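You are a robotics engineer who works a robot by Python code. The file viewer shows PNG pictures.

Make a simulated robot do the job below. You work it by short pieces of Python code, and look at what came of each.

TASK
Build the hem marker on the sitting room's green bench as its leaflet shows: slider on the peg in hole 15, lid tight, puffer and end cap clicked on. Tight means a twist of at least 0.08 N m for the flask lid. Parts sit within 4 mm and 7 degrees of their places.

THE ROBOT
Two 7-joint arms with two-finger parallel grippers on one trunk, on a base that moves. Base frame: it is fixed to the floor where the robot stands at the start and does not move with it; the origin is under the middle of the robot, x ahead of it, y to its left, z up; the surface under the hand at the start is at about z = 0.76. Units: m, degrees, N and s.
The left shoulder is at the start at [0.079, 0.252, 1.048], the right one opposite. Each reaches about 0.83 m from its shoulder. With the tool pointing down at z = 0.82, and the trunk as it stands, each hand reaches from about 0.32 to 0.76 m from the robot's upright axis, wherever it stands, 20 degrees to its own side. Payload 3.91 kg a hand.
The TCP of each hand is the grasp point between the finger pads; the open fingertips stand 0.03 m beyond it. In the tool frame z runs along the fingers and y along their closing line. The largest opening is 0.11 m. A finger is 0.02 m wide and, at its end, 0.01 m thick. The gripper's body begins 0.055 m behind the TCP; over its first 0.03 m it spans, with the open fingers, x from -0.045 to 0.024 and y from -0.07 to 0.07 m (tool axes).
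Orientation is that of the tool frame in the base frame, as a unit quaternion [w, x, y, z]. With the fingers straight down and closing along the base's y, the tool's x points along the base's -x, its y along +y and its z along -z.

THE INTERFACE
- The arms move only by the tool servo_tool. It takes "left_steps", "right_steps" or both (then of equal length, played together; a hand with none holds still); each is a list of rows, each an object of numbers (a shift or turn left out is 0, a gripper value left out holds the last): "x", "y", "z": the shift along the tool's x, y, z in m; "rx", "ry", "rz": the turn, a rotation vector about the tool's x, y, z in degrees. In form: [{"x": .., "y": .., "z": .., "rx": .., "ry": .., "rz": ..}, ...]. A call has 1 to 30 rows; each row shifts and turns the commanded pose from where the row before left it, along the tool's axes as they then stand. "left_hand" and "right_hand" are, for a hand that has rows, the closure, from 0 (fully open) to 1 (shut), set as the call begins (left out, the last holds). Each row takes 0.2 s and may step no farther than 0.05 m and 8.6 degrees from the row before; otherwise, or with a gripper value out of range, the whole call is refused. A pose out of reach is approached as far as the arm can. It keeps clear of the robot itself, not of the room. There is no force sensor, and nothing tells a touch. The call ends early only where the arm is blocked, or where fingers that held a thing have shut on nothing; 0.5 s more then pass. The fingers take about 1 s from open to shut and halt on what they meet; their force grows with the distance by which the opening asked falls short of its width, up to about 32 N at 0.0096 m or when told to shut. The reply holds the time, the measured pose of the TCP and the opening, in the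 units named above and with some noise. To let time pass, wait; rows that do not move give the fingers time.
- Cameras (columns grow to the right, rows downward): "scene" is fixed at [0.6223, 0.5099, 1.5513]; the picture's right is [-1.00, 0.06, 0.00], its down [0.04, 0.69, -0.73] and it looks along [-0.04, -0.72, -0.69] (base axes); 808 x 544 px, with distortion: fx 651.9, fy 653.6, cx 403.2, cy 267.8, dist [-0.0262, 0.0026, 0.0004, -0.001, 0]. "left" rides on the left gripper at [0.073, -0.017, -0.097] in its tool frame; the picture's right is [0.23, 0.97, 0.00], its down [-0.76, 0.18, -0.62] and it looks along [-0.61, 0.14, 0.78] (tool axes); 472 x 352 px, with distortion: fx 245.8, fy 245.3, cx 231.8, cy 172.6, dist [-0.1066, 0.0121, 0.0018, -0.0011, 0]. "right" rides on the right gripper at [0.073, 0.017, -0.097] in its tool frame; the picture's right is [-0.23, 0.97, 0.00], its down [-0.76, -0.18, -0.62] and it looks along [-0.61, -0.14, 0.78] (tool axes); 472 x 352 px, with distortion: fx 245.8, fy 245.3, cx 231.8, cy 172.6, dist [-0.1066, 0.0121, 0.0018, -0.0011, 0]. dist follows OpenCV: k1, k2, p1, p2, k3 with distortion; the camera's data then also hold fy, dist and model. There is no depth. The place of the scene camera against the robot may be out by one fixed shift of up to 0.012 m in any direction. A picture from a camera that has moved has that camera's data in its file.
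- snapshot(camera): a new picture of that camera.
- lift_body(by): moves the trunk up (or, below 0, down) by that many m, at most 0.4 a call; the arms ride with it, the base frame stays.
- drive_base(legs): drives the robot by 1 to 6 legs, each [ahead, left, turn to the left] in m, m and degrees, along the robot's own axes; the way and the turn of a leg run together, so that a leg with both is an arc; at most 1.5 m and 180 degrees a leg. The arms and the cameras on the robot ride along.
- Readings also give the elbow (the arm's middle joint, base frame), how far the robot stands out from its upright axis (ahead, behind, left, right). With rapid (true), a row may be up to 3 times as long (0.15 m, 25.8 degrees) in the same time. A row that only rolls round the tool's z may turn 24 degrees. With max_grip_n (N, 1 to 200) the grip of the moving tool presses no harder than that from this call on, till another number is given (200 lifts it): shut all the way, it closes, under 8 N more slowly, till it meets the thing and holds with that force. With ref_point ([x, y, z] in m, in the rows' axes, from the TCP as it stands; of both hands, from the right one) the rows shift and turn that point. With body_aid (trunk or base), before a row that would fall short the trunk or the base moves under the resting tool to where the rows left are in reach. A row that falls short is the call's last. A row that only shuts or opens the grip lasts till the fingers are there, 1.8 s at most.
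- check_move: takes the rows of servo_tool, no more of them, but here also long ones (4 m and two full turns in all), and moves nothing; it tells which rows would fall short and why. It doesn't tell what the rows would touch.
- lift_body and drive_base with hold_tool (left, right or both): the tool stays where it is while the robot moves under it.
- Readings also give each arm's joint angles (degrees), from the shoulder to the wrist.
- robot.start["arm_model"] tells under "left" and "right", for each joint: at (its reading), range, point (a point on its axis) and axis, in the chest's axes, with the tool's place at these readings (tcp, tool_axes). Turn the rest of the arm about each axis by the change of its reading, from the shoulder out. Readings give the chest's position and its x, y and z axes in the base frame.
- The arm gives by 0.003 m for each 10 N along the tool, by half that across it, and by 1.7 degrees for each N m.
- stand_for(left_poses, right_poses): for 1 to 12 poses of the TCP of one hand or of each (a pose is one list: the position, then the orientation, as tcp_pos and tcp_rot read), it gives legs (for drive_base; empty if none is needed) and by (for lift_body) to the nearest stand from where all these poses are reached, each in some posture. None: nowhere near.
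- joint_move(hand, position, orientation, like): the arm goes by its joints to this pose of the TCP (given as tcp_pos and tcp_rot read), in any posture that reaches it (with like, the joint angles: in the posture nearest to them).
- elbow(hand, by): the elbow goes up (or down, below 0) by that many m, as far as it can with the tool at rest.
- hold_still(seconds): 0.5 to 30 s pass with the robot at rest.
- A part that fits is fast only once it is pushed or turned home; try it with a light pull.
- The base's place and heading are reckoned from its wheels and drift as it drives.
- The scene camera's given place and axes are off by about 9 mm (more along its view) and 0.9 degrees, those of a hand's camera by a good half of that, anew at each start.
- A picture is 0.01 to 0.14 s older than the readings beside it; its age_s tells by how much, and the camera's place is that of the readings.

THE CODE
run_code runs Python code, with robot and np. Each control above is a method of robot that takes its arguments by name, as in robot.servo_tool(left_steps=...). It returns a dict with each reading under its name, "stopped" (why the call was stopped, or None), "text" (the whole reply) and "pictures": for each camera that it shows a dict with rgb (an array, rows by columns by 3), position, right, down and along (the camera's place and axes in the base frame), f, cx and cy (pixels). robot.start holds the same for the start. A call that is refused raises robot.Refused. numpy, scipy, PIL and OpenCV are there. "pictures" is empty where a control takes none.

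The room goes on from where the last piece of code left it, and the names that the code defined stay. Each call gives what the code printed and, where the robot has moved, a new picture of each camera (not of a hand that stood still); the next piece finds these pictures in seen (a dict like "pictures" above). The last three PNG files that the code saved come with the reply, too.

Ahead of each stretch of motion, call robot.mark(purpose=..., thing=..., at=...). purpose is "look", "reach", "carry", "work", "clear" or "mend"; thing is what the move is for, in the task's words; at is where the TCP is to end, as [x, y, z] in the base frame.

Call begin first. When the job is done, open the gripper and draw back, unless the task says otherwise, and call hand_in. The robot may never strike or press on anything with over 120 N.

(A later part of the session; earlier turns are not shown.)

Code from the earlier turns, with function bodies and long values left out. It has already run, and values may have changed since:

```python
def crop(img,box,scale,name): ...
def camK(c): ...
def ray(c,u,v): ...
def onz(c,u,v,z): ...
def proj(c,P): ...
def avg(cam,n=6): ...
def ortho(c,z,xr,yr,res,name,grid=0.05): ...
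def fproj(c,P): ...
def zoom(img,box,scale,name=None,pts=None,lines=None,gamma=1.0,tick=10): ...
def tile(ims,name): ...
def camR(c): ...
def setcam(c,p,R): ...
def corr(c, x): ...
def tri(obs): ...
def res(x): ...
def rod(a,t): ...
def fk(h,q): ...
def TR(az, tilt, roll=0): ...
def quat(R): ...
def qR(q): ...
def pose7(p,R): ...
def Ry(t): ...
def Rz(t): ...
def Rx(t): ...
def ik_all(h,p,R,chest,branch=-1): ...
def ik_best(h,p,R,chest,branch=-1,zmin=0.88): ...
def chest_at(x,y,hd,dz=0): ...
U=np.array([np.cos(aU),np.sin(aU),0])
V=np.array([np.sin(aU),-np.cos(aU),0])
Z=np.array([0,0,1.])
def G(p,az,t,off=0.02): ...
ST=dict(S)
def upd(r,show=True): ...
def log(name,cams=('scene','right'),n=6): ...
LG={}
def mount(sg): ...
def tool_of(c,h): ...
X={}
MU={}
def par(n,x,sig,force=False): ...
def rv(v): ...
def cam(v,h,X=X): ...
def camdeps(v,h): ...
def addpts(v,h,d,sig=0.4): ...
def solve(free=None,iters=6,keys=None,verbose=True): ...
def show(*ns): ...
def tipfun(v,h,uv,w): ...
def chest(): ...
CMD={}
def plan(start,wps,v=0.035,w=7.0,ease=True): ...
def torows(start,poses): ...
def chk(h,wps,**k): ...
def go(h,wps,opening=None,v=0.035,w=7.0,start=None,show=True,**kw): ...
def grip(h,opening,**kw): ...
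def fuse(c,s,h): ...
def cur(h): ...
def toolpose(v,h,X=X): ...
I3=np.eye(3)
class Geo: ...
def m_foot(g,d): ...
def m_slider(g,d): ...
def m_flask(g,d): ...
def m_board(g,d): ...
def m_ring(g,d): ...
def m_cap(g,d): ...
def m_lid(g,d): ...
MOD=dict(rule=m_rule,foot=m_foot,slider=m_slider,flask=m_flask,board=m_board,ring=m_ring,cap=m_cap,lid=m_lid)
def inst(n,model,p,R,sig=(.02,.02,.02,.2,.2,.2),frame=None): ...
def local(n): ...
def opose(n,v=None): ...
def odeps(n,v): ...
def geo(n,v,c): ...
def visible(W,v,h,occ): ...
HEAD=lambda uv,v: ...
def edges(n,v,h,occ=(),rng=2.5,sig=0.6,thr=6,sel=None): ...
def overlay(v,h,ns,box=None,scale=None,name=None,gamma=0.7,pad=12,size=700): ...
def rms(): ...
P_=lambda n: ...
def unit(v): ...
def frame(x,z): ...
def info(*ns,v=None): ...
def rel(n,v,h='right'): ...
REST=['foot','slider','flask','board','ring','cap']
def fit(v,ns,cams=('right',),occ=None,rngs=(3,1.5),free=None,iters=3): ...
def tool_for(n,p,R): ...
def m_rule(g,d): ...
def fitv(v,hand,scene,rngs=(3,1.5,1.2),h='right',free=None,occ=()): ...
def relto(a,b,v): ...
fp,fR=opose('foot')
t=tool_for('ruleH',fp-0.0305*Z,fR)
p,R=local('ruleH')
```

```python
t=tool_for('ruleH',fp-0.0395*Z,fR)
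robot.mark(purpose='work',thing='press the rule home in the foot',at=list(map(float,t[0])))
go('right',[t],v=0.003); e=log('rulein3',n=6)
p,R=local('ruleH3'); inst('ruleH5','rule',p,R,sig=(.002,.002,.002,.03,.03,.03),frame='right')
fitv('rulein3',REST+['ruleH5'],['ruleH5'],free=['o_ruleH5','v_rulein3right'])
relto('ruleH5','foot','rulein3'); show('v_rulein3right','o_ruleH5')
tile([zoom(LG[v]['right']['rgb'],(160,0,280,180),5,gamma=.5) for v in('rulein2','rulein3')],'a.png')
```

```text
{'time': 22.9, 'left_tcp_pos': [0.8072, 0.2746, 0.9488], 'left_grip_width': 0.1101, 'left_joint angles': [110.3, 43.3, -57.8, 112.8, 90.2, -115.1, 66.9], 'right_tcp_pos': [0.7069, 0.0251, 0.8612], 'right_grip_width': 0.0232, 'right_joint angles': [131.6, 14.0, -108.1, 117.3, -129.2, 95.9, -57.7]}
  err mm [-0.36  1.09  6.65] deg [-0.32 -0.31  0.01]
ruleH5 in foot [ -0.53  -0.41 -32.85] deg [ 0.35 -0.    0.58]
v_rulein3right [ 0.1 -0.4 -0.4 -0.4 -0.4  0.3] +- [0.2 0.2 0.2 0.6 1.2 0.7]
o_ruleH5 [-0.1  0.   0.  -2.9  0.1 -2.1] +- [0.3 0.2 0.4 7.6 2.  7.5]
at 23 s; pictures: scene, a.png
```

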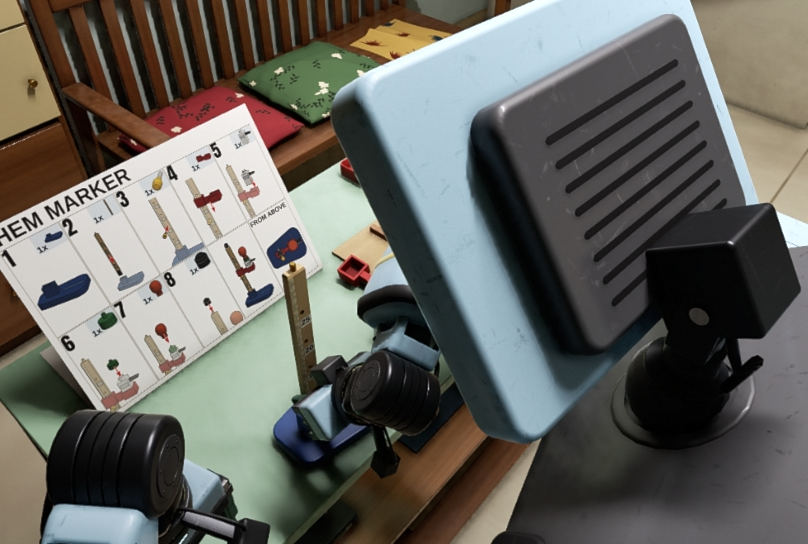

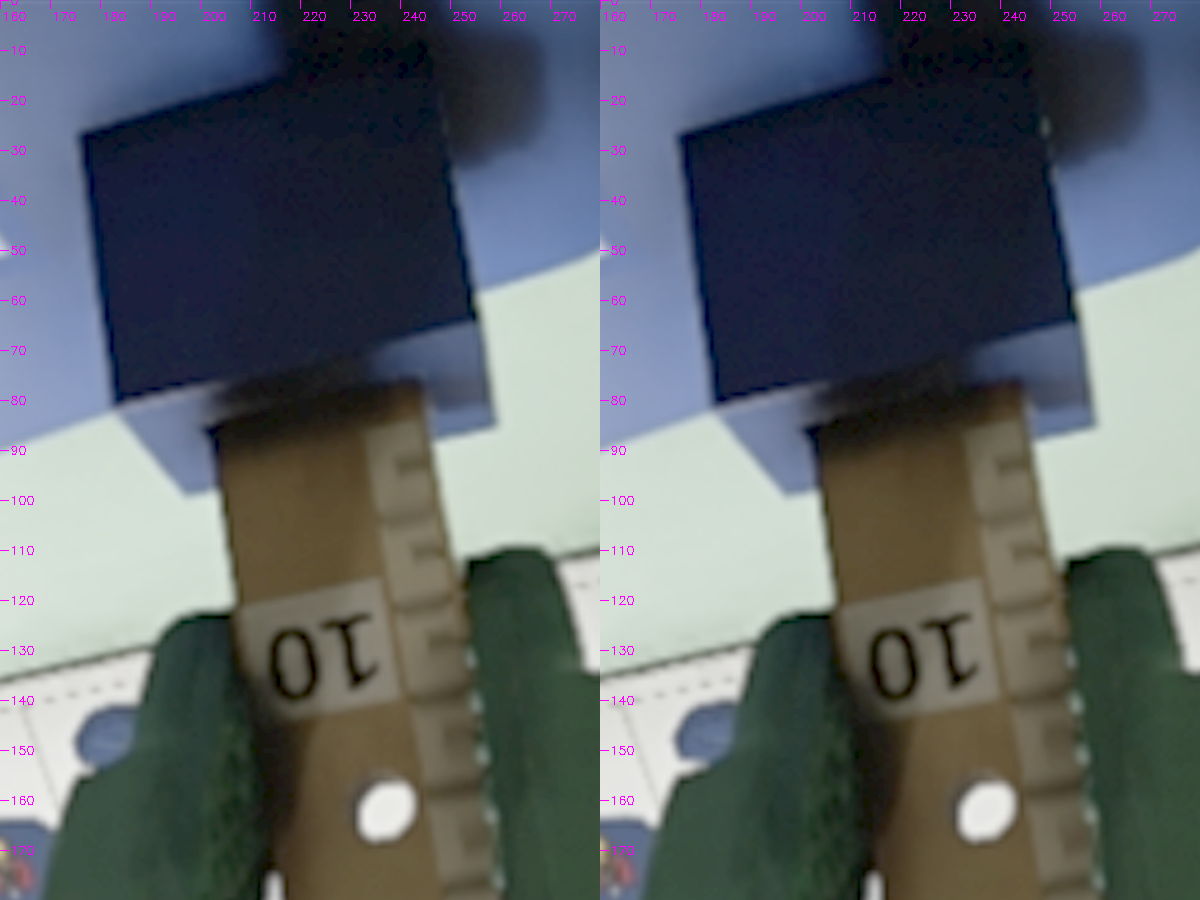

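```python
back=G(fp+0.085*Z-0.07*fR[:,1]+0.035*fR[:,0],-44.5,42)
robot.mark(purpose='clear',thing='rule',at=list(map(float,back[0])))
t=tool_for('ruleH',fp-0.0335*Z,fR)
go('right',[t],v=0.01,show=False)
grip('right',0.045)
go('right',[(t[0]-0.03*fR[:,1]+0.02*Z,t[1]),back],v=0.025); e=log('ruleback')
inst('ruleS','rule',fp-0.033*Z,fR,sig=(.0005,.0005,.0005,.02,.02,.02))
fitv('ruleback',REST+['ruleS'],['foot','ruleS'])
relto('ruleS','foot',None); show('v_rulebackright','d_rule')
def m_peg(g,d):
    r1,l1,r2,l2,r3,l3=d; g.cone(r1,0,r1,l1); g.cone(r2,l1,r2,l2,c0=False); g.cone(r3,l2,r3,l3,c0=False,n=10)
def m_puf(g,d):
    r,h,R_,zc=d; g.cone(r,0,r,h,c1=False); g.ball(zc,R_)
MOD.update(peg=m_peg,puf=m_puf)
c=cam('start','scene'); a=onz(c,547,267.7,0.767); b=onz(c,522,255.5,0.774); print(a,b,np.linalg.norm(a-b))
inst('peg','peg',a,frame(np.cross(b-a,Z),b-a),sig=(.005,.005,.001,.1,.1,.1)); par('d_peg',[.0065,.015,.004,.025,.0027,.05],[.001,.003,.001,.003,.0005,.004])
inst('puf','puf',onz(c,560.7,247.3,0.7606),I3,sig=(.01,.01,.001,.002,.002,1e-4)); par('d_puf',[.011,.02,.02,.038],.004)
inst('lid','lid',onz(c,416.5,185.3,0.7606+0.016)-0.016*Z,I3,sig=(.01,.01,.005,.05,.05,1e-4)); par('d_lid',[.0145,.016,.0035,.025],.003)
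for rng in (2,1.5):
    for n in('peg','puf','lid'): edges(n,'start','scene',occ=['rule'],rng=rng)
    solve(free=['o_peg','d_peg','o_puf','d_puf','o_lid','d_lid'],iters=3)
show('d_peg','d_puf','d_lid'); info('peg','puf','lid')
tile([overlay('start','scene',[n],size=450) for n in('peg','puf','lid')],'a.png')
tile([overlay(v,'right',['lid'],size=450) for v in('start','stand','ruleapp')],'b.png')
tile([overlay('ruleback','right',['ruleS','foot'],size=900),overlay('ruleback','scene',['ruleS','foot'],size=900)],'c.png')
```

```text
err mm [-0.45  0.81  0.15] deg [-0.11  0.12  0.15]
{'time': 24.1, 'left_tcp_pos': [0.8078, 0.2744, 0.9486], 'left_grip_width': 0.1101, 'left_joint angles': [110.3, 43.3, -57.7, 112.8, 90.3, -115.1, 66.9], 'right_tcp_pos': [0.7072, 0.0247, 0.8614], 'right_grip_width': 0.0452, 'right_joint angles': [131.7, 14.1, -107.9, 117.2, -128.6, 95.9, -57.8]}
{'time': 25.5, 'left_tcp_pos': [0.8078, 0.2746, 0.9485], 'left_grip_width': 0.1101, 'left_joint angles': [110.4, 43.3, -57.7, 112.8, 90.3, -115.2, 66.9], 'right_tcp_pos': [0.6338, 0.0463, 0.9147], 'right_grip_width': 0.0452, 'right_joint angles': [143.3, 15.2, -105.0, 131.4, -113.2, 97.8, -48.5]}
  err mm [-0.21  0.1   0.87] deg [ 0.01 -0.01 -0.02]
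ruleS in foot [ -0.17  -0.41 -33.29] deg [-0.3   0.13  0.48]
v_rulebackright [ 0.6 -0.1 -0.2 -0.  -0.2  1.3] +- [0.3 0.2 0.3 0.8 1.1 0.9]
d_rule [ 23.6  10.   33.4  78.9   3.  291.7   2.8   8.8] +- [0.1 0.1 0.1 0.2 0.  0.3 0.1 0.1]
[ 0.3348 -0.2967  0.767 ] [ 0.3754 -0.3214  0.774 ] 0.048096035789569204
d_peg [ 5.2 14.2  2.9 25.6  1.6 49.8] +- [0.5 0.5 0.4 0.5 0.2 0.6]
d_puf [12.5 20.  21.1 34.6] +- [0.8 4.  0.2 1. ]
d_lid [14.8 14.1  3.2 23.4] +- [0.4 0.8 0.4 1. ]
peg [ 332.5 -297.2  767. ] yaw -122.56 z [ 0.8369 -0.5349  0.1161] y [ 0.1    -0.0591 -0.9932]
puf [ 296.3 -357.1  760.6] yaw 0.00 z [-0.  0.  1.] y [ 0.  1. -0.]
lid [ 550.  -531.   761.8] yaw -0.00 z [0.0105 0.0041 0.9999] y [-0.      1.     -0.0041]
at 26 s; pictures: scene, right, a.png, b.png, c.png
```

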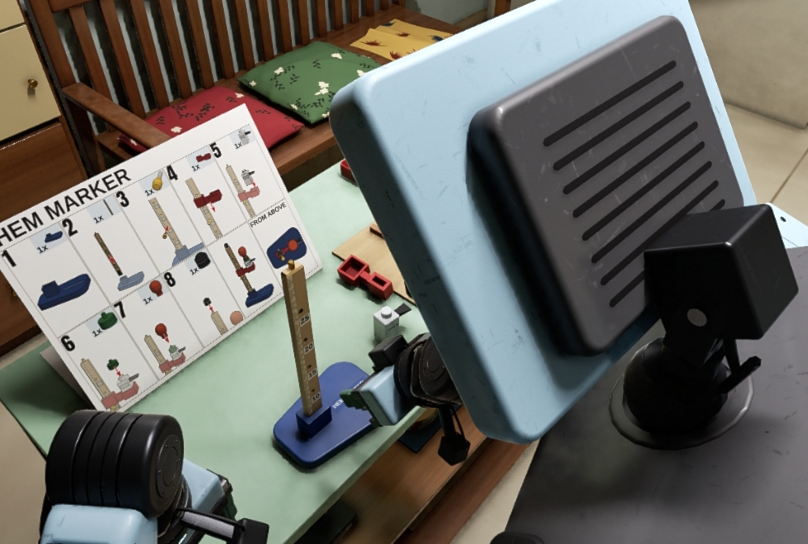

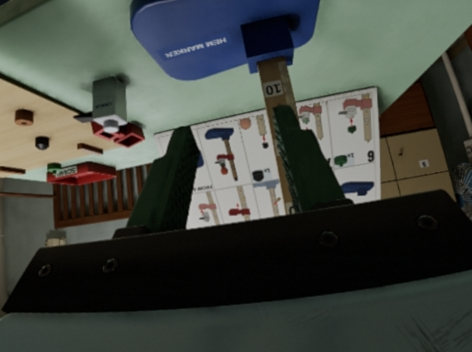

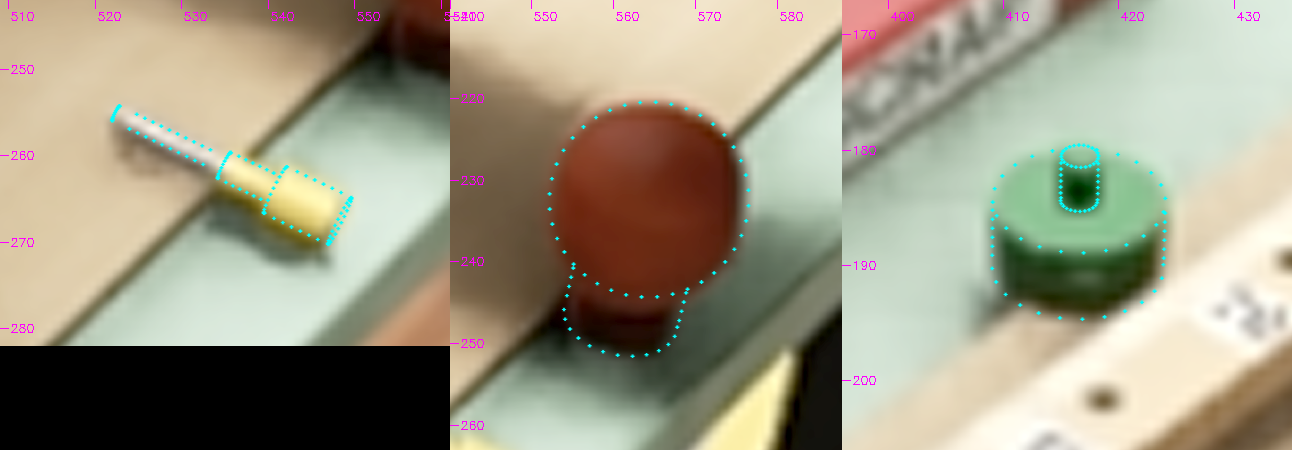

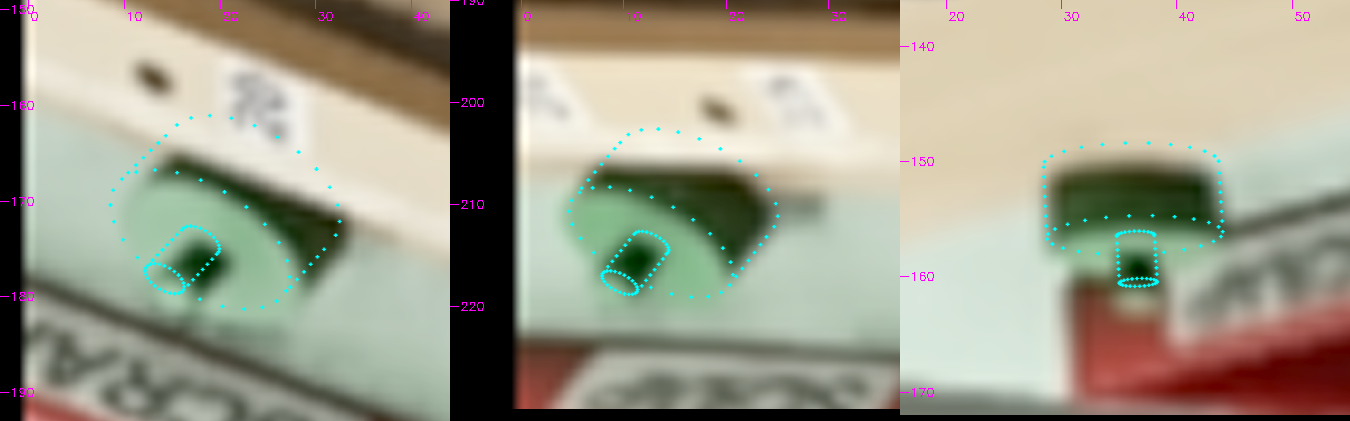

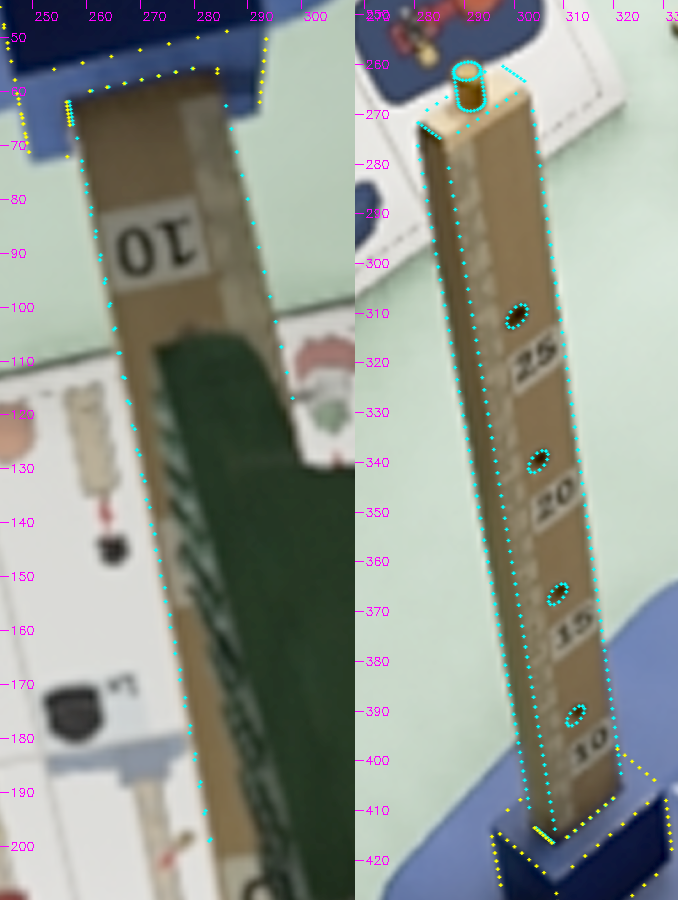

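```python
pp,pR=opose('peg'); azp=np.degrees(np.arctan2(pR[1,2],pR[0,2])); ph=pp+0.007*pR[:,2]
pre=G(ph+0.06*Z-0.01*V,azp,35,0.024); gr=G(ph+0.003*Z,azp,35,0.026)
w1=G(0.36*U+0.53*V+0.895*Z,-42,38); w2=G(0.19*U+0.56*V+0.88*Z,-38,35)
chk('right',[w1,w2,pre,gr])
def track(h,poses,q0=None,branch=None,ch=None):
    q=np.array(q0 if q0 is not None else ST[h+'_joint angles']); branch=branch or np.sign(q[5])
    for p,R in poses:
        r_=ik_all(h,p,R,ch or chest(),branch)
        if r_ is None: print(p,'none'); continue
        Q,m,el=r_; i=(np.abs(Q-q).sum(1)+8*np.maximum(12-m,0)).argmin(); q=Q[i]; print(np.round(p,3),np.round(q),round(m[i]),np.round(el[i],2))
track('right',plan(cur('right'),[w1,w2,pre,gr]))
```

```text
18 rows: every row is in reach
[0.633 0.028 0.914] [ 144.   19. -106.  132. -114.   96.  -51.] 12 [ 0.47 -0.17  1.16]
[ 0.632 -0.008  0.914] [ 142.   27. -106.  134. -117.   94.  -58.] 10 [ 0.44 -0.2   1.14]
[ 0.629 -0.043  0.913] [ 140.   35. -105.  134. -120.   93.  -65.] 10 [ 0.4  -0.23  1.13]
[ 0.626 -0.076  0.911] [ 142.   41. -107.  134. -120.   88.  -71.] 10 [ 0.37 -0.25  1.13]
[ 0.62  -0.108  0.91 ] [ 144.   47. -110.  133. -121.   84.  -77.] 11 [ 0.33 -0.26  1.13]
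[ 0.608 -0.143  0.908] [ 141.   55. -108.  133. -122.   82.  -86.] 11 [ 0.29 -0.27  1.11]
[ 0.589 -0.176  0.905] [ 139.   63. -105.  133. -123.   80.  -94.] 11 [ 0.25 -0.28  1.09]
[ 0.566 -0.207  0.902] [ 134.   71. -100.  134. -123.   78. -103.] 10 [ 0.21 -0.28  1.07]
[ 0.542 -0.229  0.898] [ 137.   78. -104.  134. -121.   74. -109.] 10 [ 0.17 -0.28  1.07]
[ 0.516 -0.243  0.894] [ 142.   84. -110.  135. -121.   72. -114.] 9 [ 0.13 -0.27  1.06]
[ 0.48  -0.254  0.89 ] [  20.   81.   17.  138. -121.   78. -126.] 6 [ 0.09 -0.25  1.  ]
[ 0.436 -0.263  0.885] [   9.   65.   35.  140. -122.   87. -141.] 4 [ 0.06 -0.21  0.92]
[ 0.393 -0.27   0.878] [   1.   55.   48.  142. -119.   88. -152.] 2 [ 0.03 -0.16  0.89]
[ 0.354 -0.277  0.87 ] [  -1.   46.   55.  141. -117.   90. -164.] 3 [ 0.02 -0.12  0.86]
[ 0.328 -0.282  0.859] [ -11.   44.   62.  140. -114.   84. -169.] 3 [-0.01 -0.1   0.88]
[ 0.32  -0.287  0.846] [ -23.   46.   65.  138. -112.   72. -169.] 3 [-0.04 -0.09  0.92]
[ 0.322 -0.291  0.813] [ -37.   50.   63.  136. -116.   57. -164.] 8 [-0.05 -0.1   0.97]
[ 0.326 -0.293  0.792] [ -40.   53.   60.  135. -119.   52. -161.] 9 [-0.05 -0.11  0.98]
at 26 s; pictures: scene
```

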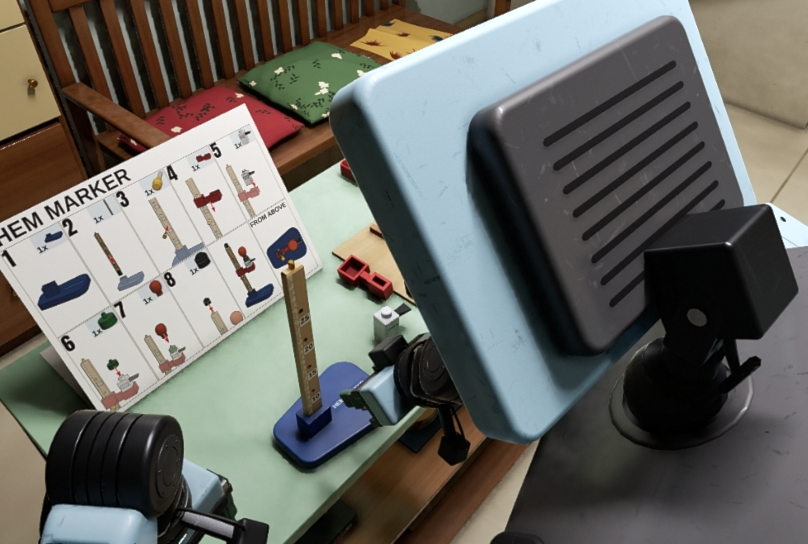

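```python
fp,fR=opose('foot'); fx,fy=fR[:,0],fR[:,1]; so=np.r_[fp[:2],0]; po=so+0.06*fx
T=dict(pegPre=pre,pegPick=gr,pegIn=G(so+0.91*Z-0.023*fy,-44.5,28),pegApp=G(so+0.92*Z-0.07*fy,-44.5,28),
slPick=G([0.647,-0.272,0.775],49,24),slTop=G(so+1.105*Z+0.03*fx,-44.5,38),slMid=G(so+1.02*Z+0.03*fx,-44.5,38),slIn=G(so+0.925*Z+0.03*fx,-44.5,38),slOut=G(so+0.96*Z+0.03*fx-0.04*fy,-44.5,38),
flPick=G([0.617,-0.156,0.80],40,30),flIn=G(po+0.955*Z,45.5,30),lidPick=G([0.55,-0.531,0.777],-60,35),lid0=G(po+0.975*Z,110,35),lid1=G(po+0.975*Z,45,35),lid2=G(po+0.975*Z,-35,35),
pufPick=G([0.296,-0.357,0.795],-40,30),pufIn=G(po+1.03*Z,20,30),capPick=G([0.537,-0.343,0.776],-20,30),capIn=G(so+1.095*Z,10,30))
print(' '*12,' '.join('%7s'%k for k in T))
c0=chest(); hd=np.radians(-28.8); fw=Rz(hd)@[1,0,0]
for dz,dx,dp in ((0,0,0),(0.08,0,0),(0.08,-0.04,-8),(0.12,-0.06,-12)):
    ch=(c0[0]+dz*Z+dx*fw,c0[1]@Ry(np.radians(dp)))
    for br in(1,-1): print('%5.2f %3d %2d'%(dz,dp,br),' '.join('%7d'%ik_best('right',*T[k],ch,br)[0] for k in T))
print(robot.stand_for(right_poses=[pose7(*T[k]) for k in('pegPre','pegPick','slPick','slTop','slOut','lidPick','pufPick','capIn')])['text'])
```

```text
pegPre pegPick   pegIn  pegApp  slPick   slTop   slMid    slIn   slOut  flPick    flIn lidPick    lid0    lid1    lid2 pufPick   pufIn capPick   capIn
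 0.00   0  1       5       9      27      24      49      11      18      23      19      23      10      41      25      10      20      18      17      17      26
 0.00   0 -1       5       9      27      24      49      11      18      23      19      33      31      61      22      31      20      18      29      35      26
 0.08   0  1       9      16      29      23      52      17      22      23      18      30      11      45      32      12      17      24      19      24      32
 0.08   0 -1       9      16      29      23      52      17      22      23      18      37      29      63      28      28      17      24      23      40      32
 0.08  -8  1      13      20      35      30      51      23      28      31      24      32      17      37      30      19      24      28      13      20      27
 0.08  -8 -1      13      20      35      30      51      23      28      31      24      47      38      49      26      37      24      28      31      49      38
 0.12 -12  1      19      23      36      34      41      30      34      33      28      38      20      24      30      22      28      26      11      20      26
 0.12 -12 -1      19      27      36      34      41      30      34      33      28      55      43      30      26      42      28      34      34      58      42
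legs: [[0.075, 0.0, 0.0]]
by: 0.0
at 26 s; pictures: scene
```

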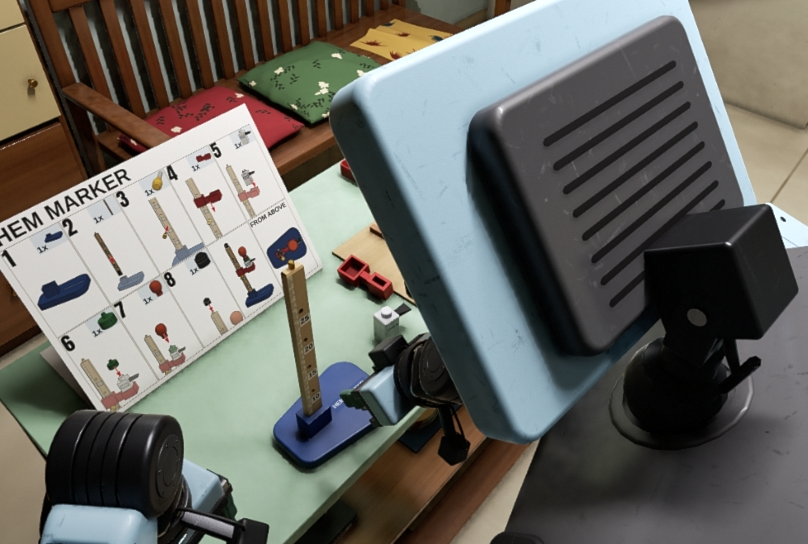

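```python
robot.mark(purpose='reach',thing='peg',at=list(map(float,gr[0])))
r=upd(robot.lift_body(by=0.10,hold_tool='both'),'all'); CMD.clear()
print(' '*2,' '.join('%7s'%k for k in T))
for br in(1,-1): print('%2d'%br,' '.join('%7d'%ik_best('right',*T[k],chest(),br)[0] for k in T))
w1=G(0.34*U+0.51*V+0.89*Z,-42,38); w2=G(0.18*U+0.52*V+0.87*Z,-38,35)
chk('right',[w1,w2,pre,gr]); track('right',plan(cur('right'),[w1,w2,pre,gr]))
```

```text
time: 27.7
left_tcp_pos: [0.8063, 0.2738, 0.948]
left_tcp_rot: [0.0, 0.247, 0.969, 0.0]
left_grip_width: 0.1101
left_joint angles: [95.4, 44.9, -65.6, 111.0, 79.8, -103.9, 61.8]
left_elbow: [0.779, 0.5716, 1.0657]
right_tcp_pos: [0.6343, 0.0458, 0.913]
right_tcp_rot: [0.33, 0.354, 0.864, -0.136]
right_grip_width: 0.0452
right_joint angles: [128.0, 11.0, -118.6, 126.0, -126.8, 91.3, -43.1]
right_elbow: [0.4875, -0.1314, 1.2001]
trunk travel left (down, up): [-0.41, 0.104]
robot x, y, heading: [0.2885, 0.308, -28.8]
stands out: [0.523, 0.287, 0.542, 0.367]
chest position: [0.3262, 0.2885, 1.1533]
chest axes: [[0.7895, -0.4311, -0.4368], [0.4792, 0.8777, 0.0], [0.3834, -0.2093, 0.8995]]
    pegPre pegPick   pegIn  pegApp  slPick   slTop   slMid    slIn   slOut  flPick    flIn lidPick    lid0    lid1    lid2 pufPick   pufIn capPick   capIn
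 1      12      19      33      26      54      23      26      27      20      32      14      42      33      16      20      27      17      24      32
-1      12      19      33      26      54      23      26      27      20      42      33      56      28      31      20      27      26      45      34
17 rows: every row is in reach
[0.633 0.028 0.912] [ 129.   14. -120.  127. -128.   89.  -45.] 17 [ 0.48 -0.15  1.21]
[ 0.625 -0.007  0.911] [ 130.   21. -122.  130. -130.   86.  -48.] 14 [ 0.45 -0.18  1.21]
[ 0.616 -0.041  0.909] [ 132.   28. -125.  131. -133.   82.  -52.] 13 [ 0.42 -0.2   1.21]
[ 0.604 -0.073  0.907] [ 133.   35. -128.  133. -135.   78.  -57.] 11 [ 0.39 -0.22  1.21]
[ 0.591 -0.103  0.905] [ 135.   41. -131.  134. -138.   74.  -62.] 10 [ 0.35 -0.24  1.21]
[ 0.573 -0.133  0.902] [ 134.   50. -130.  135. -140.   72.  -69.] 9 [ 0.3  -0.26  1.2 ]
[ 0.552 -0.162  0.898] [ 132.   60. -129.  135. -142.   69.  -78.] 9 [ 0.25 -0.27  1.18]
[ 0.528 -0.189  0.893] [ 130.   69. -128.  135. -143.   67.  -87.] 9 [ 0.2  -0.27  1.16]
[ 0.502 -0.211  0.888] [ 137.   76. -135.  136. -143.   62.  -93.] 8 [ 0.16 -0.27  1.16]
[ 0.474 -0.228  0.883] [ 136.   85. -135.  136. -143.   59. -102.] 8 [ 0.11 -0.26  1.14]
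[ 0.435 -0.244  0.878] [ -15.   76.   22.  137. -140.   63. -123.] 7 [ 0.04 -0.22  1.08]
[ 0.393 -0.259  0.873] [ -22.   62.   34.  137. -136.   64. -141.] 7 [-0.   -0.16  1.03]
[ 0.355 -0.271  0.867] [ -25.   51.   41.  136. -131.   64. -156.] 8 [-0.03 -0.11  1.  ]
[ 0.328 -0.281  0.858] [ -33.   50.   46.  133. -127.   57. -162.] 10 [-0.05 -0.1   1.02]
[ 0.32  -0.287  0.846] [ -43.   54.   49.  131. -127.   47. -159.] 13 [-0.05 -0.12  1.06]
[ 0.322 -0.292  0.813] [ -40.   56.   41.  127. -131.   43. -158.] 14 [-0.05 -0.12  1.05]
[ 0.326 -0.293  0.792] [ -36.   56.   36.  124. -134.   41. -156.] 16 [-0.04 -0.13  1.04]
at 28 s; pictures: scene
```

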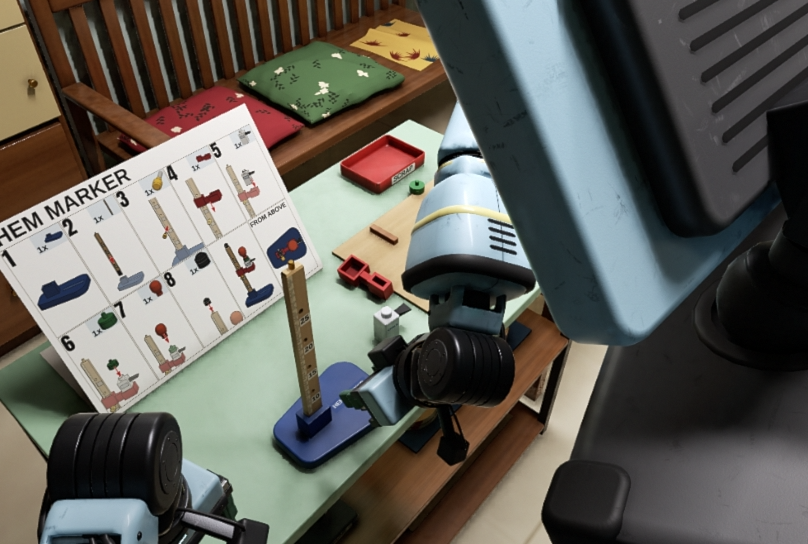

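```python
HEAD=lambda uv,v:(uv[:,0]>325+(uv[:,1]-120)*0.467) if LG[v]['st']['chest position'][2]<1.1 else (uv[:,0]>412+uv[:,1]*0.43)
go('right',[w1,w2,pre],opening=0.036); e=log('pegpre',n=8)
camdeps('pegpre','right')
overlay('pegpre','right',['peg','puf','lid']+REST,box=(0,0,472,260),scale=3,name='a.png');
```

```text
{'time': 31.4, 'left_tcp_pos': [0.8075, 0.2758, 0.9477], 'left_grip_width': 0.1101, 'left_joint angles': [95.3, 44.9, -65.7, 110.9, 79.7, -103.8, 61.7], 'right_tcp_pos': [0.3197, -0.2858, 0.8478], 'right_grip_width': 0.036, 'right_joint angles': [114.6, 117.3, -120.2, 131.1, -133.1, 35.4, -143.6]}
  err mm [0.1  0.71 0.3 ] deg [ 0.02 -0.26  0.02]
at 31 s; pictures: scene, right, a.png
```

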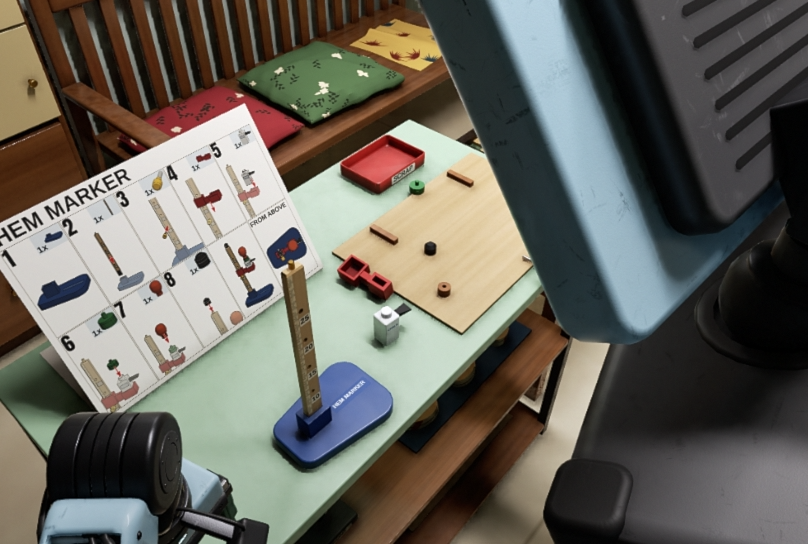

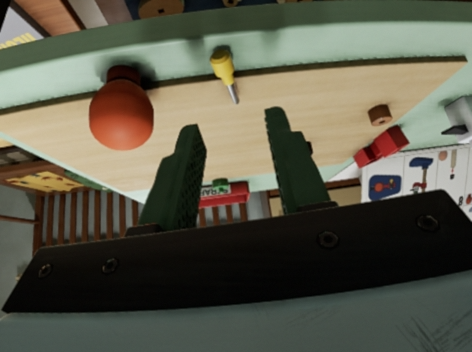

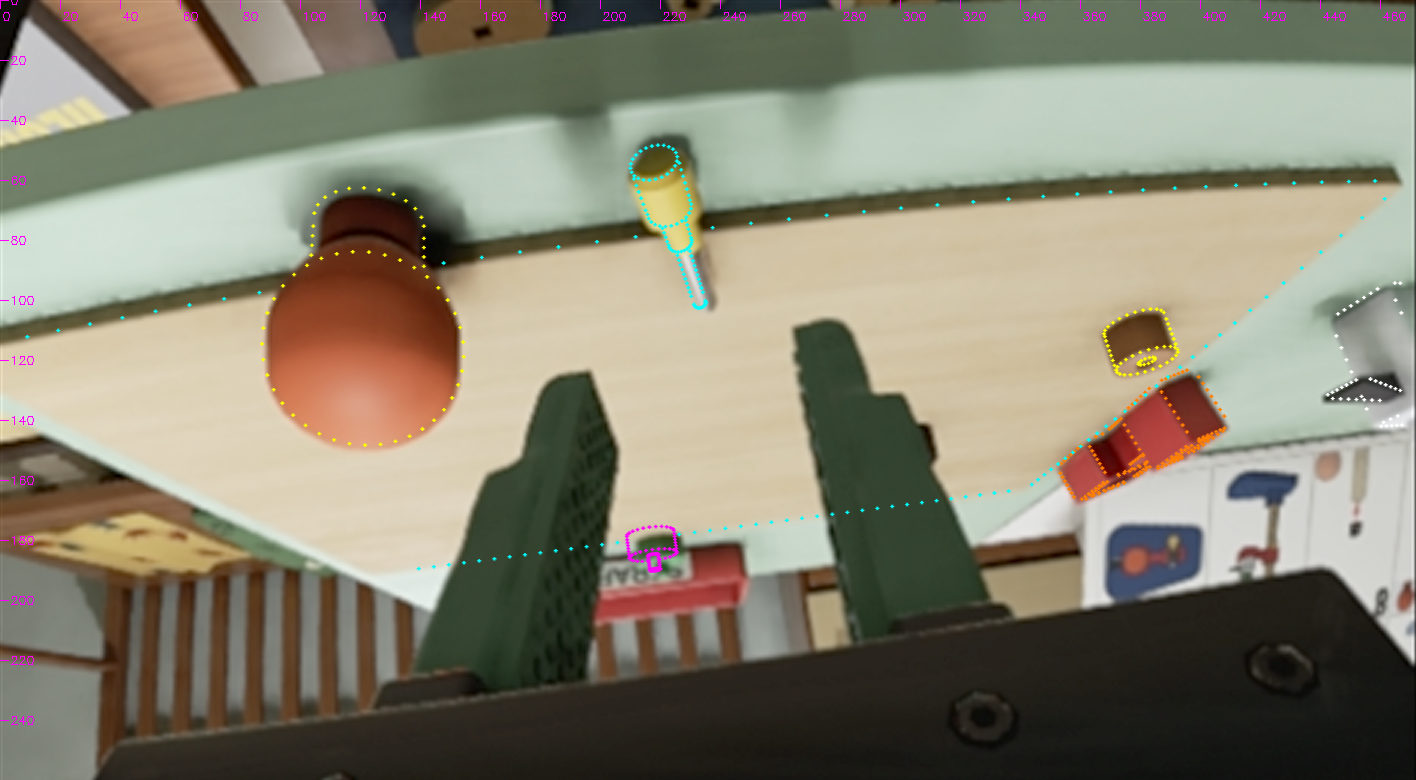

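```python
X['d_peg'][:]=MU['d_peg'][:]=[.006,.0145,.004,.0255,.0023,.05]
for rng in (2.5,1.5,1.2):
    for n in REST[1:]+['peg']: edges(n,'pegpre','right',occ=REST+['puf','peg'],rng=rng,sig=1.2 if n in('board','flask') else 0.6)
    edges('peg','start','scene',rng=1.2,sig=0.8); edges('peg','mid1','right',rng=rng,sig=1)
    edges('puf','pegpre','right',rng=rng,sel=lambda P:(P[:,2]>0.033)|(P[:,2]<0.012)); edges('puf','start','scene',rng=1.5,sel=lambda P:(P[:,2]>0.033)|(P[:,2]<0.012))
    solve(iters=2)
show('d_peg','d_puf','v_pegpreright','o_peg','right'); info('peg','puf','board')
tile([overlay('pegpre','right',['peg'],size=800),zoom(LG['pegpre']['right']['rgb'],(197,35,247,115),10),overlay('start','scene',['peg'],size=400)],'a.png')
tile([overlay('mid1','right',['peg'],size=400),overlay('pegpre','right',['puf'],size=700)],'b.png')
```

```text
d_peg [ 6.5 15.7  3.5 26.4  1.  50. ] +- [0.1 0.3 0.2 0.4 0.1 0.4]
d_puf [11.5 20.  20.5 36.4] +- [0.2 4.  0.2 0.4]
v_pegpreright [ 0.   0.4 -0.2  0.   1.1 -0.2] +- [0.4 0.4 0.3 1.2 1.  1. ]
o_peg [ -2.6  -0.1  -1.4 -17.9 -30.6  -0.5] +- [ 0.4  0.4  0.5 84.5 51.9 16.9]
right [ -0.    2.2   6.  -12.5  -5.7  -1.9] +- [0.2 0.3 0.4 0.9 0.7 0.8]
peg [ 332.2 -296.8  765.6] yaw -121.27 z [ 0.8406 -0.5107  0.1805] y [ 0.1546 -0.0932 -0.9836]
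puf [ 296.4 -357.   760.9] yaw -0.00 z [-0.0005 -0.0002  1.    ] y [-0.      1.      0.0002]
board [ 499.  -154.8  766.6] yaw -132.68 z [ 0.0001 -0.0005  1.    ] y [ 0.7352 -0.6779 -0.0004]
at 31 s; pictures: a.png, b.png
```

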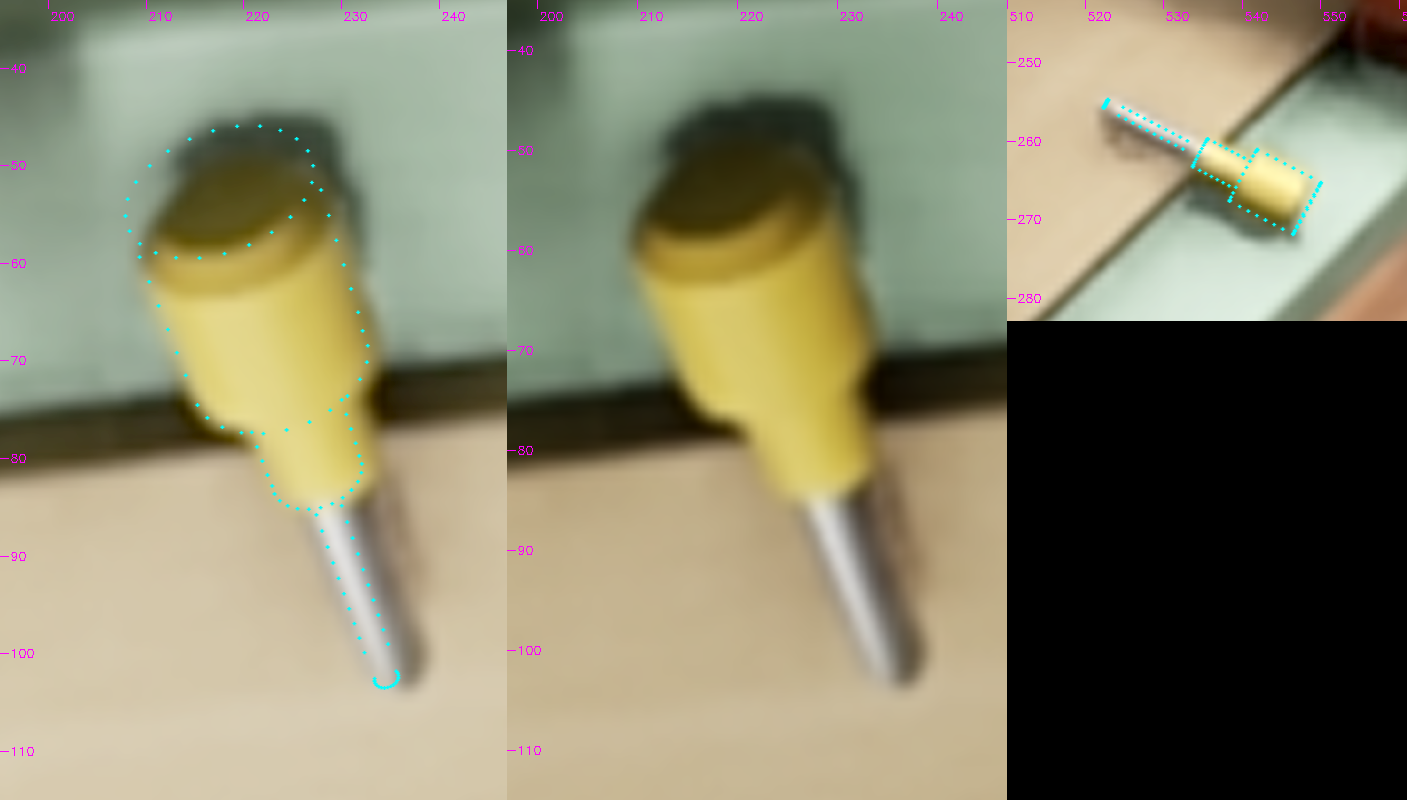

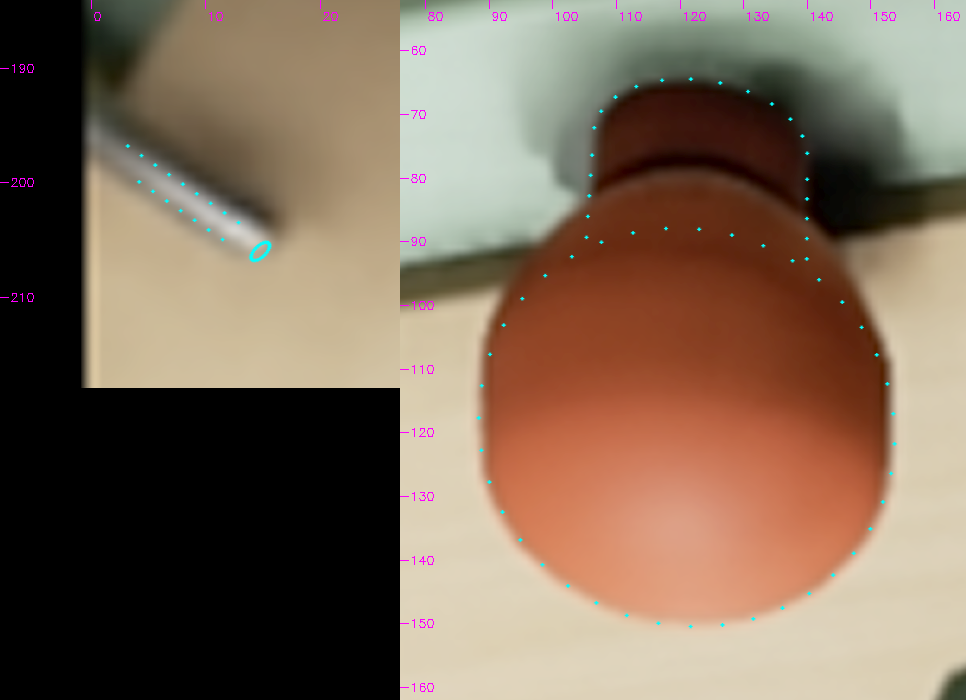

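```python
def m_peg(g,d):
    r1,l1,r2,l2,r3,l3,r0,l0=d; g.cone(r0,0,r1,l0,n=1); g.cone(r1,l0,r1,l1,c0=False); g.cone(r2,l1,r2,l2,c0=False); g.cone(r3,l2,r3,l3,c0=False,n=10)
MOD['peg']=m_peg; par('d_peg',[.0065,.0145,.004,.0245,.0025,.048,.0052,.003],[.0003,.002,.0003,.002,.0001,.003,.0005,.001],True)
a,ra=tri([(cam('pegpre','right'),np.array((218.3,54.))),(cam('start','scene'),np.array((547.5,267.8)))])
b,rb=tri([(cam('pegpre','right'),np.array((235.6,101.5))),(cam('start','scene'),np.array((522.2,255.8))),(cam('mid1','right'),np.array((14.7,204.8)))])
print(a,ra,b,rb,np.linalg.norm(a-b))
inst('peg','peg',a,frame(np.cross(b-a,Z),b-a),sig=(.002,.002,.001,.05,.05,.05))
for rng in (1.2,1.0):
    edges('peg','pegpre','right',rng=rng); edges('peg','start','scene',rng=0.8,sig=1.2); edges('peg','mid1','right',rng=rng,sig=1.2)
    solve(iters=2,free=['o_peg','d_peg'])
show('d_peg'); info('peg')
tile([overlay('pegpre','right',['peg'],size=800),overlay('start','scene',['peg'],size=400),overlay('mid1','right',['peg'],size=400)],'a.png')
def toolcam(v,c,h='right'):
    p,R=toolpose(v,h); return setcam(c,R.T@(c['position']-p),R.T@camR(c))
print(tri([(toolcam('start',cam('start','scene')),np.array((456.2,209.7))),(toolcam('ruleapp',cam('ruleapp','scene')),np.array((347,333.5)))]))
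def boxlines(v,lo,hi,h='right'):
    c=toolcam(v,cam(v,'scene'),h); C=np.array([[x,y,z] for x in(lo[0],hi[0]) for y in(lo[1],hi[1]) for z in(lo[2],hi[2])]); uv=fproj(c,C)
    return [uv[[i,j]] for i in range(8) for j in range(i) if bin(i^j).count('1')==1]
tile([zoom(LG[v]['scene']['rgb'],bx,5,lines=boxlines(v,(-.045,-.02,-.115),(-.024,.02,-.078)),gamma=.6) for v,bx in(('start',(440,150,530,290)),('ruleapp',(315,300,415,410)),('ruleback',(335,320,435,430)))],'b.png')
```

```text
[ 0.3333 -0.2972  0.7661] [-0.0423  0.1345  0.0855  0.3816] [ 0.3744 -0.3212  0.7743] [ 0.0829  0.0065  0.3351 -0.0445  0.1461  0.0633] 0.048307382391781506
d_peg [ 6.9 14.7  4.2 25.2  2.4 48.9  4.9  2.1] +- [0.1 0.4 0.2 0.4 0.1 0.4 0.2 0.3]
peg [ 332.9 -296.9  766.1] yaw -119.84 z [ 0.8563 -0.491   0.1604] y [ 0.1385 -0.0809 -0.987 ]
(array([-0.0442,  0.0135, -0.0598]), array([-0.1572,  0.0323,  0.0874,  0.1036]))
at 31 s; pictures: a.png, b.png
```

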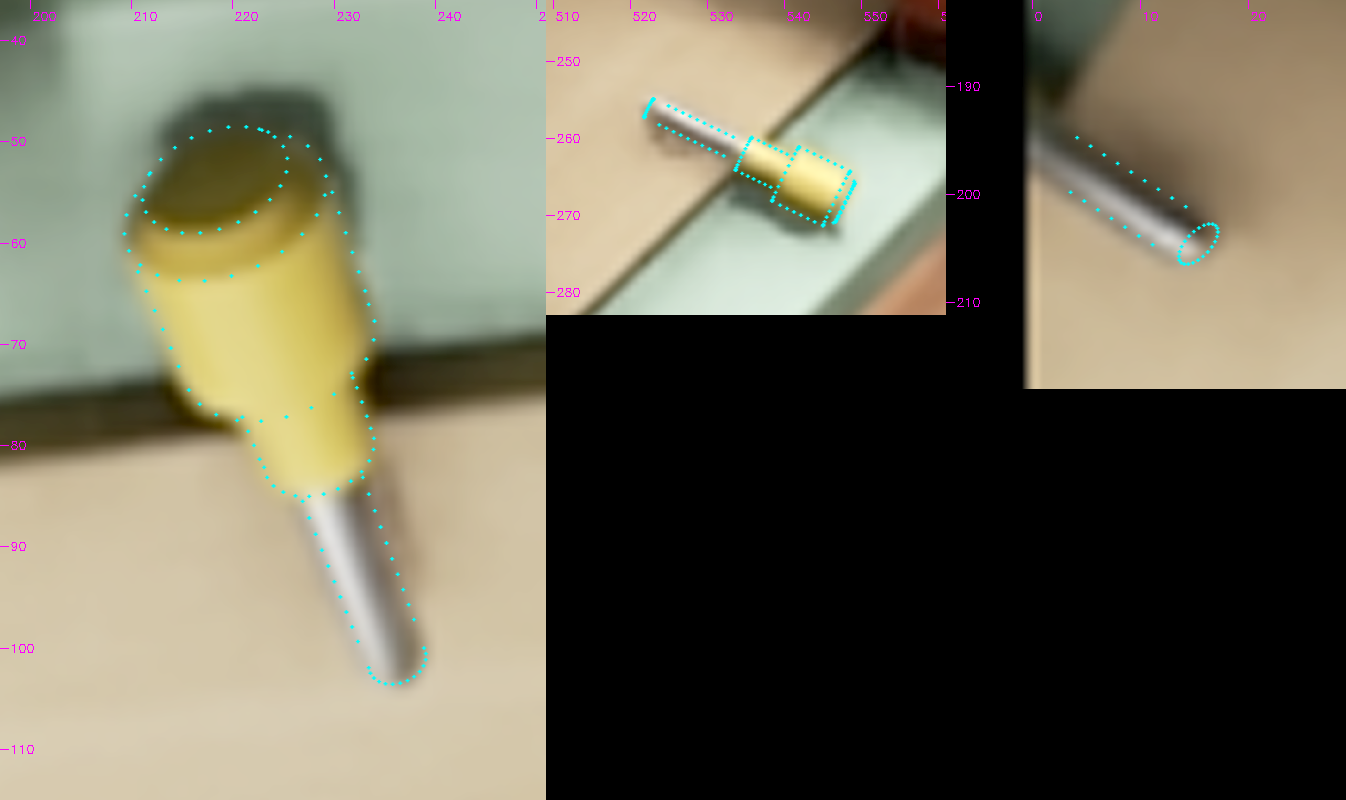

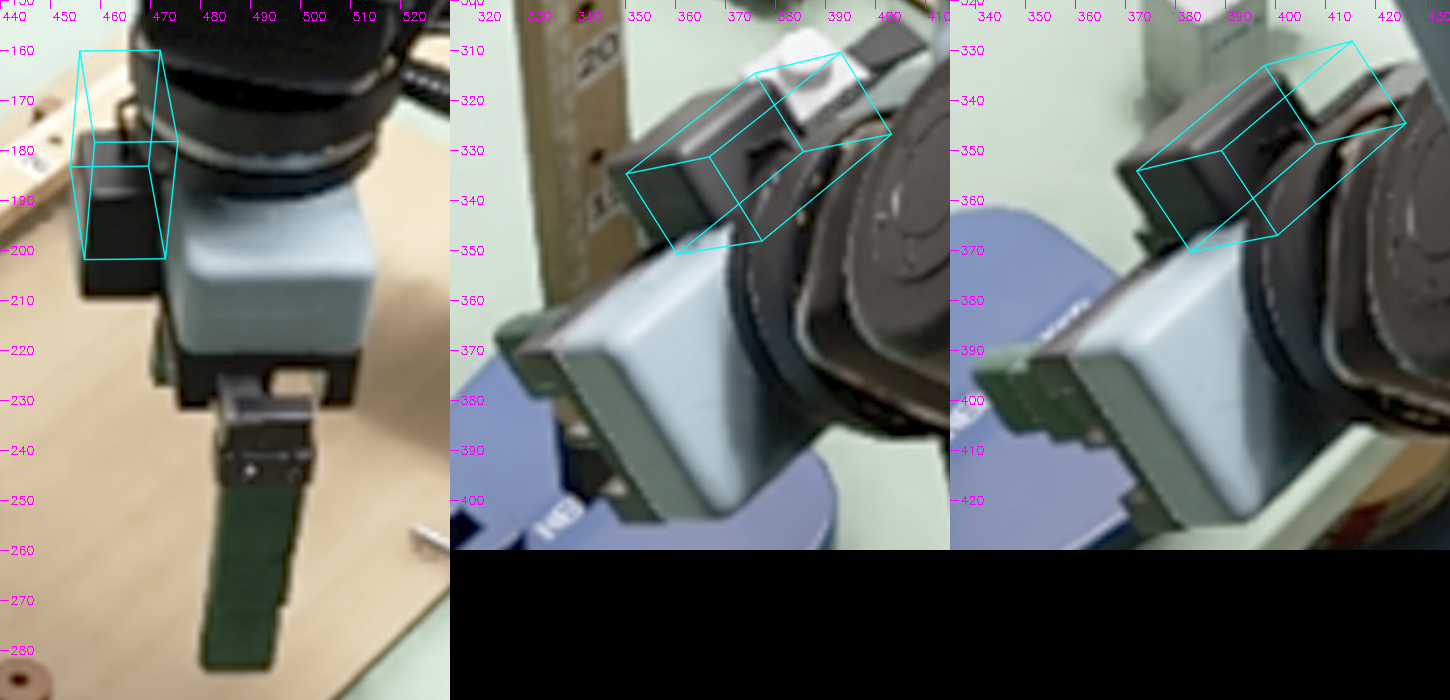

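```python
pp,pR=opose('peg'); azp=np.degrees(np.arctan2(pR[1,2],pR[0,2]))
tip=pp+0.0105*pR[:,2]; tip[2]=0.7661
gr=G(tip,azp,30.3,0.0297)
go('right',[(gr[0]+0.012*Z,gr[1]),gr],start=toolpose('pegpre','right'),v=0.012); e=log('peggrasp',('right',),n=8)
fitv('peggrasp',['board','ring','slider','flask','cap','peg'],[],rngs=(2,1.2),occ=['puf'])
show('v_peggraspright','d_peg'); info('peg'); p,R=rel('peg','peggrasp'); print(p,p+0.0147*R[:,2],R[:,2])
tp,tR=toolpose('peggrasp','right'); print('corner',tp+tR@[0.0096,0,0.0297])
overlay('peggrasp','right',['peg'],box=(170,85,300,185),scale=9,name='a.png');
```

```text
{'time': 33.1, 'left_tcp_pos': [0.8075, 0.2757, 0.9478], 'left_grip_width': 0.1101, 'left_joint angles': [95.3, 44.9, -65.7, 110.9, 79.7, -103.8, 61.7], 'right_tcp_pos': [0.3281, -0.294, 0.7922], 'right_grip_width': 0.036, 'right_joint angles': [113.0, 107.0, -126.7, 122.4, -135.8, 31.2, -139.7]}
  err mm [-0.96 -0.3   0.75] deg [-0.02  0.27 -0.24]
v_peggraspright [-0.2  0.3 -0.2  0.3  0.6  0.3] +- [0.4 0.3 0.3 1.2 1.  1. ]
d_peg [ 6.9 14.7  4.2 25.2  2.4 49.   4.9  2.1] +- [0.1 0.3 0.1 0.4 0.1 0.4 0.2 0.2]
peg [ 333.  -296.9  766.2] yaw -119.91 z [ 0.8563 -0.4924  0.1556] y [ 0.1345 -0.0783 -0.9878]
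[0.0082 0.0006 0.0255] [-0.0056  0.0006  0.0308] [-0.9331  0.0021  0.3597]
corner [ 0.3334 -0.2979  0.7618]
at 33 s; pictures: scene, right, a.png
```

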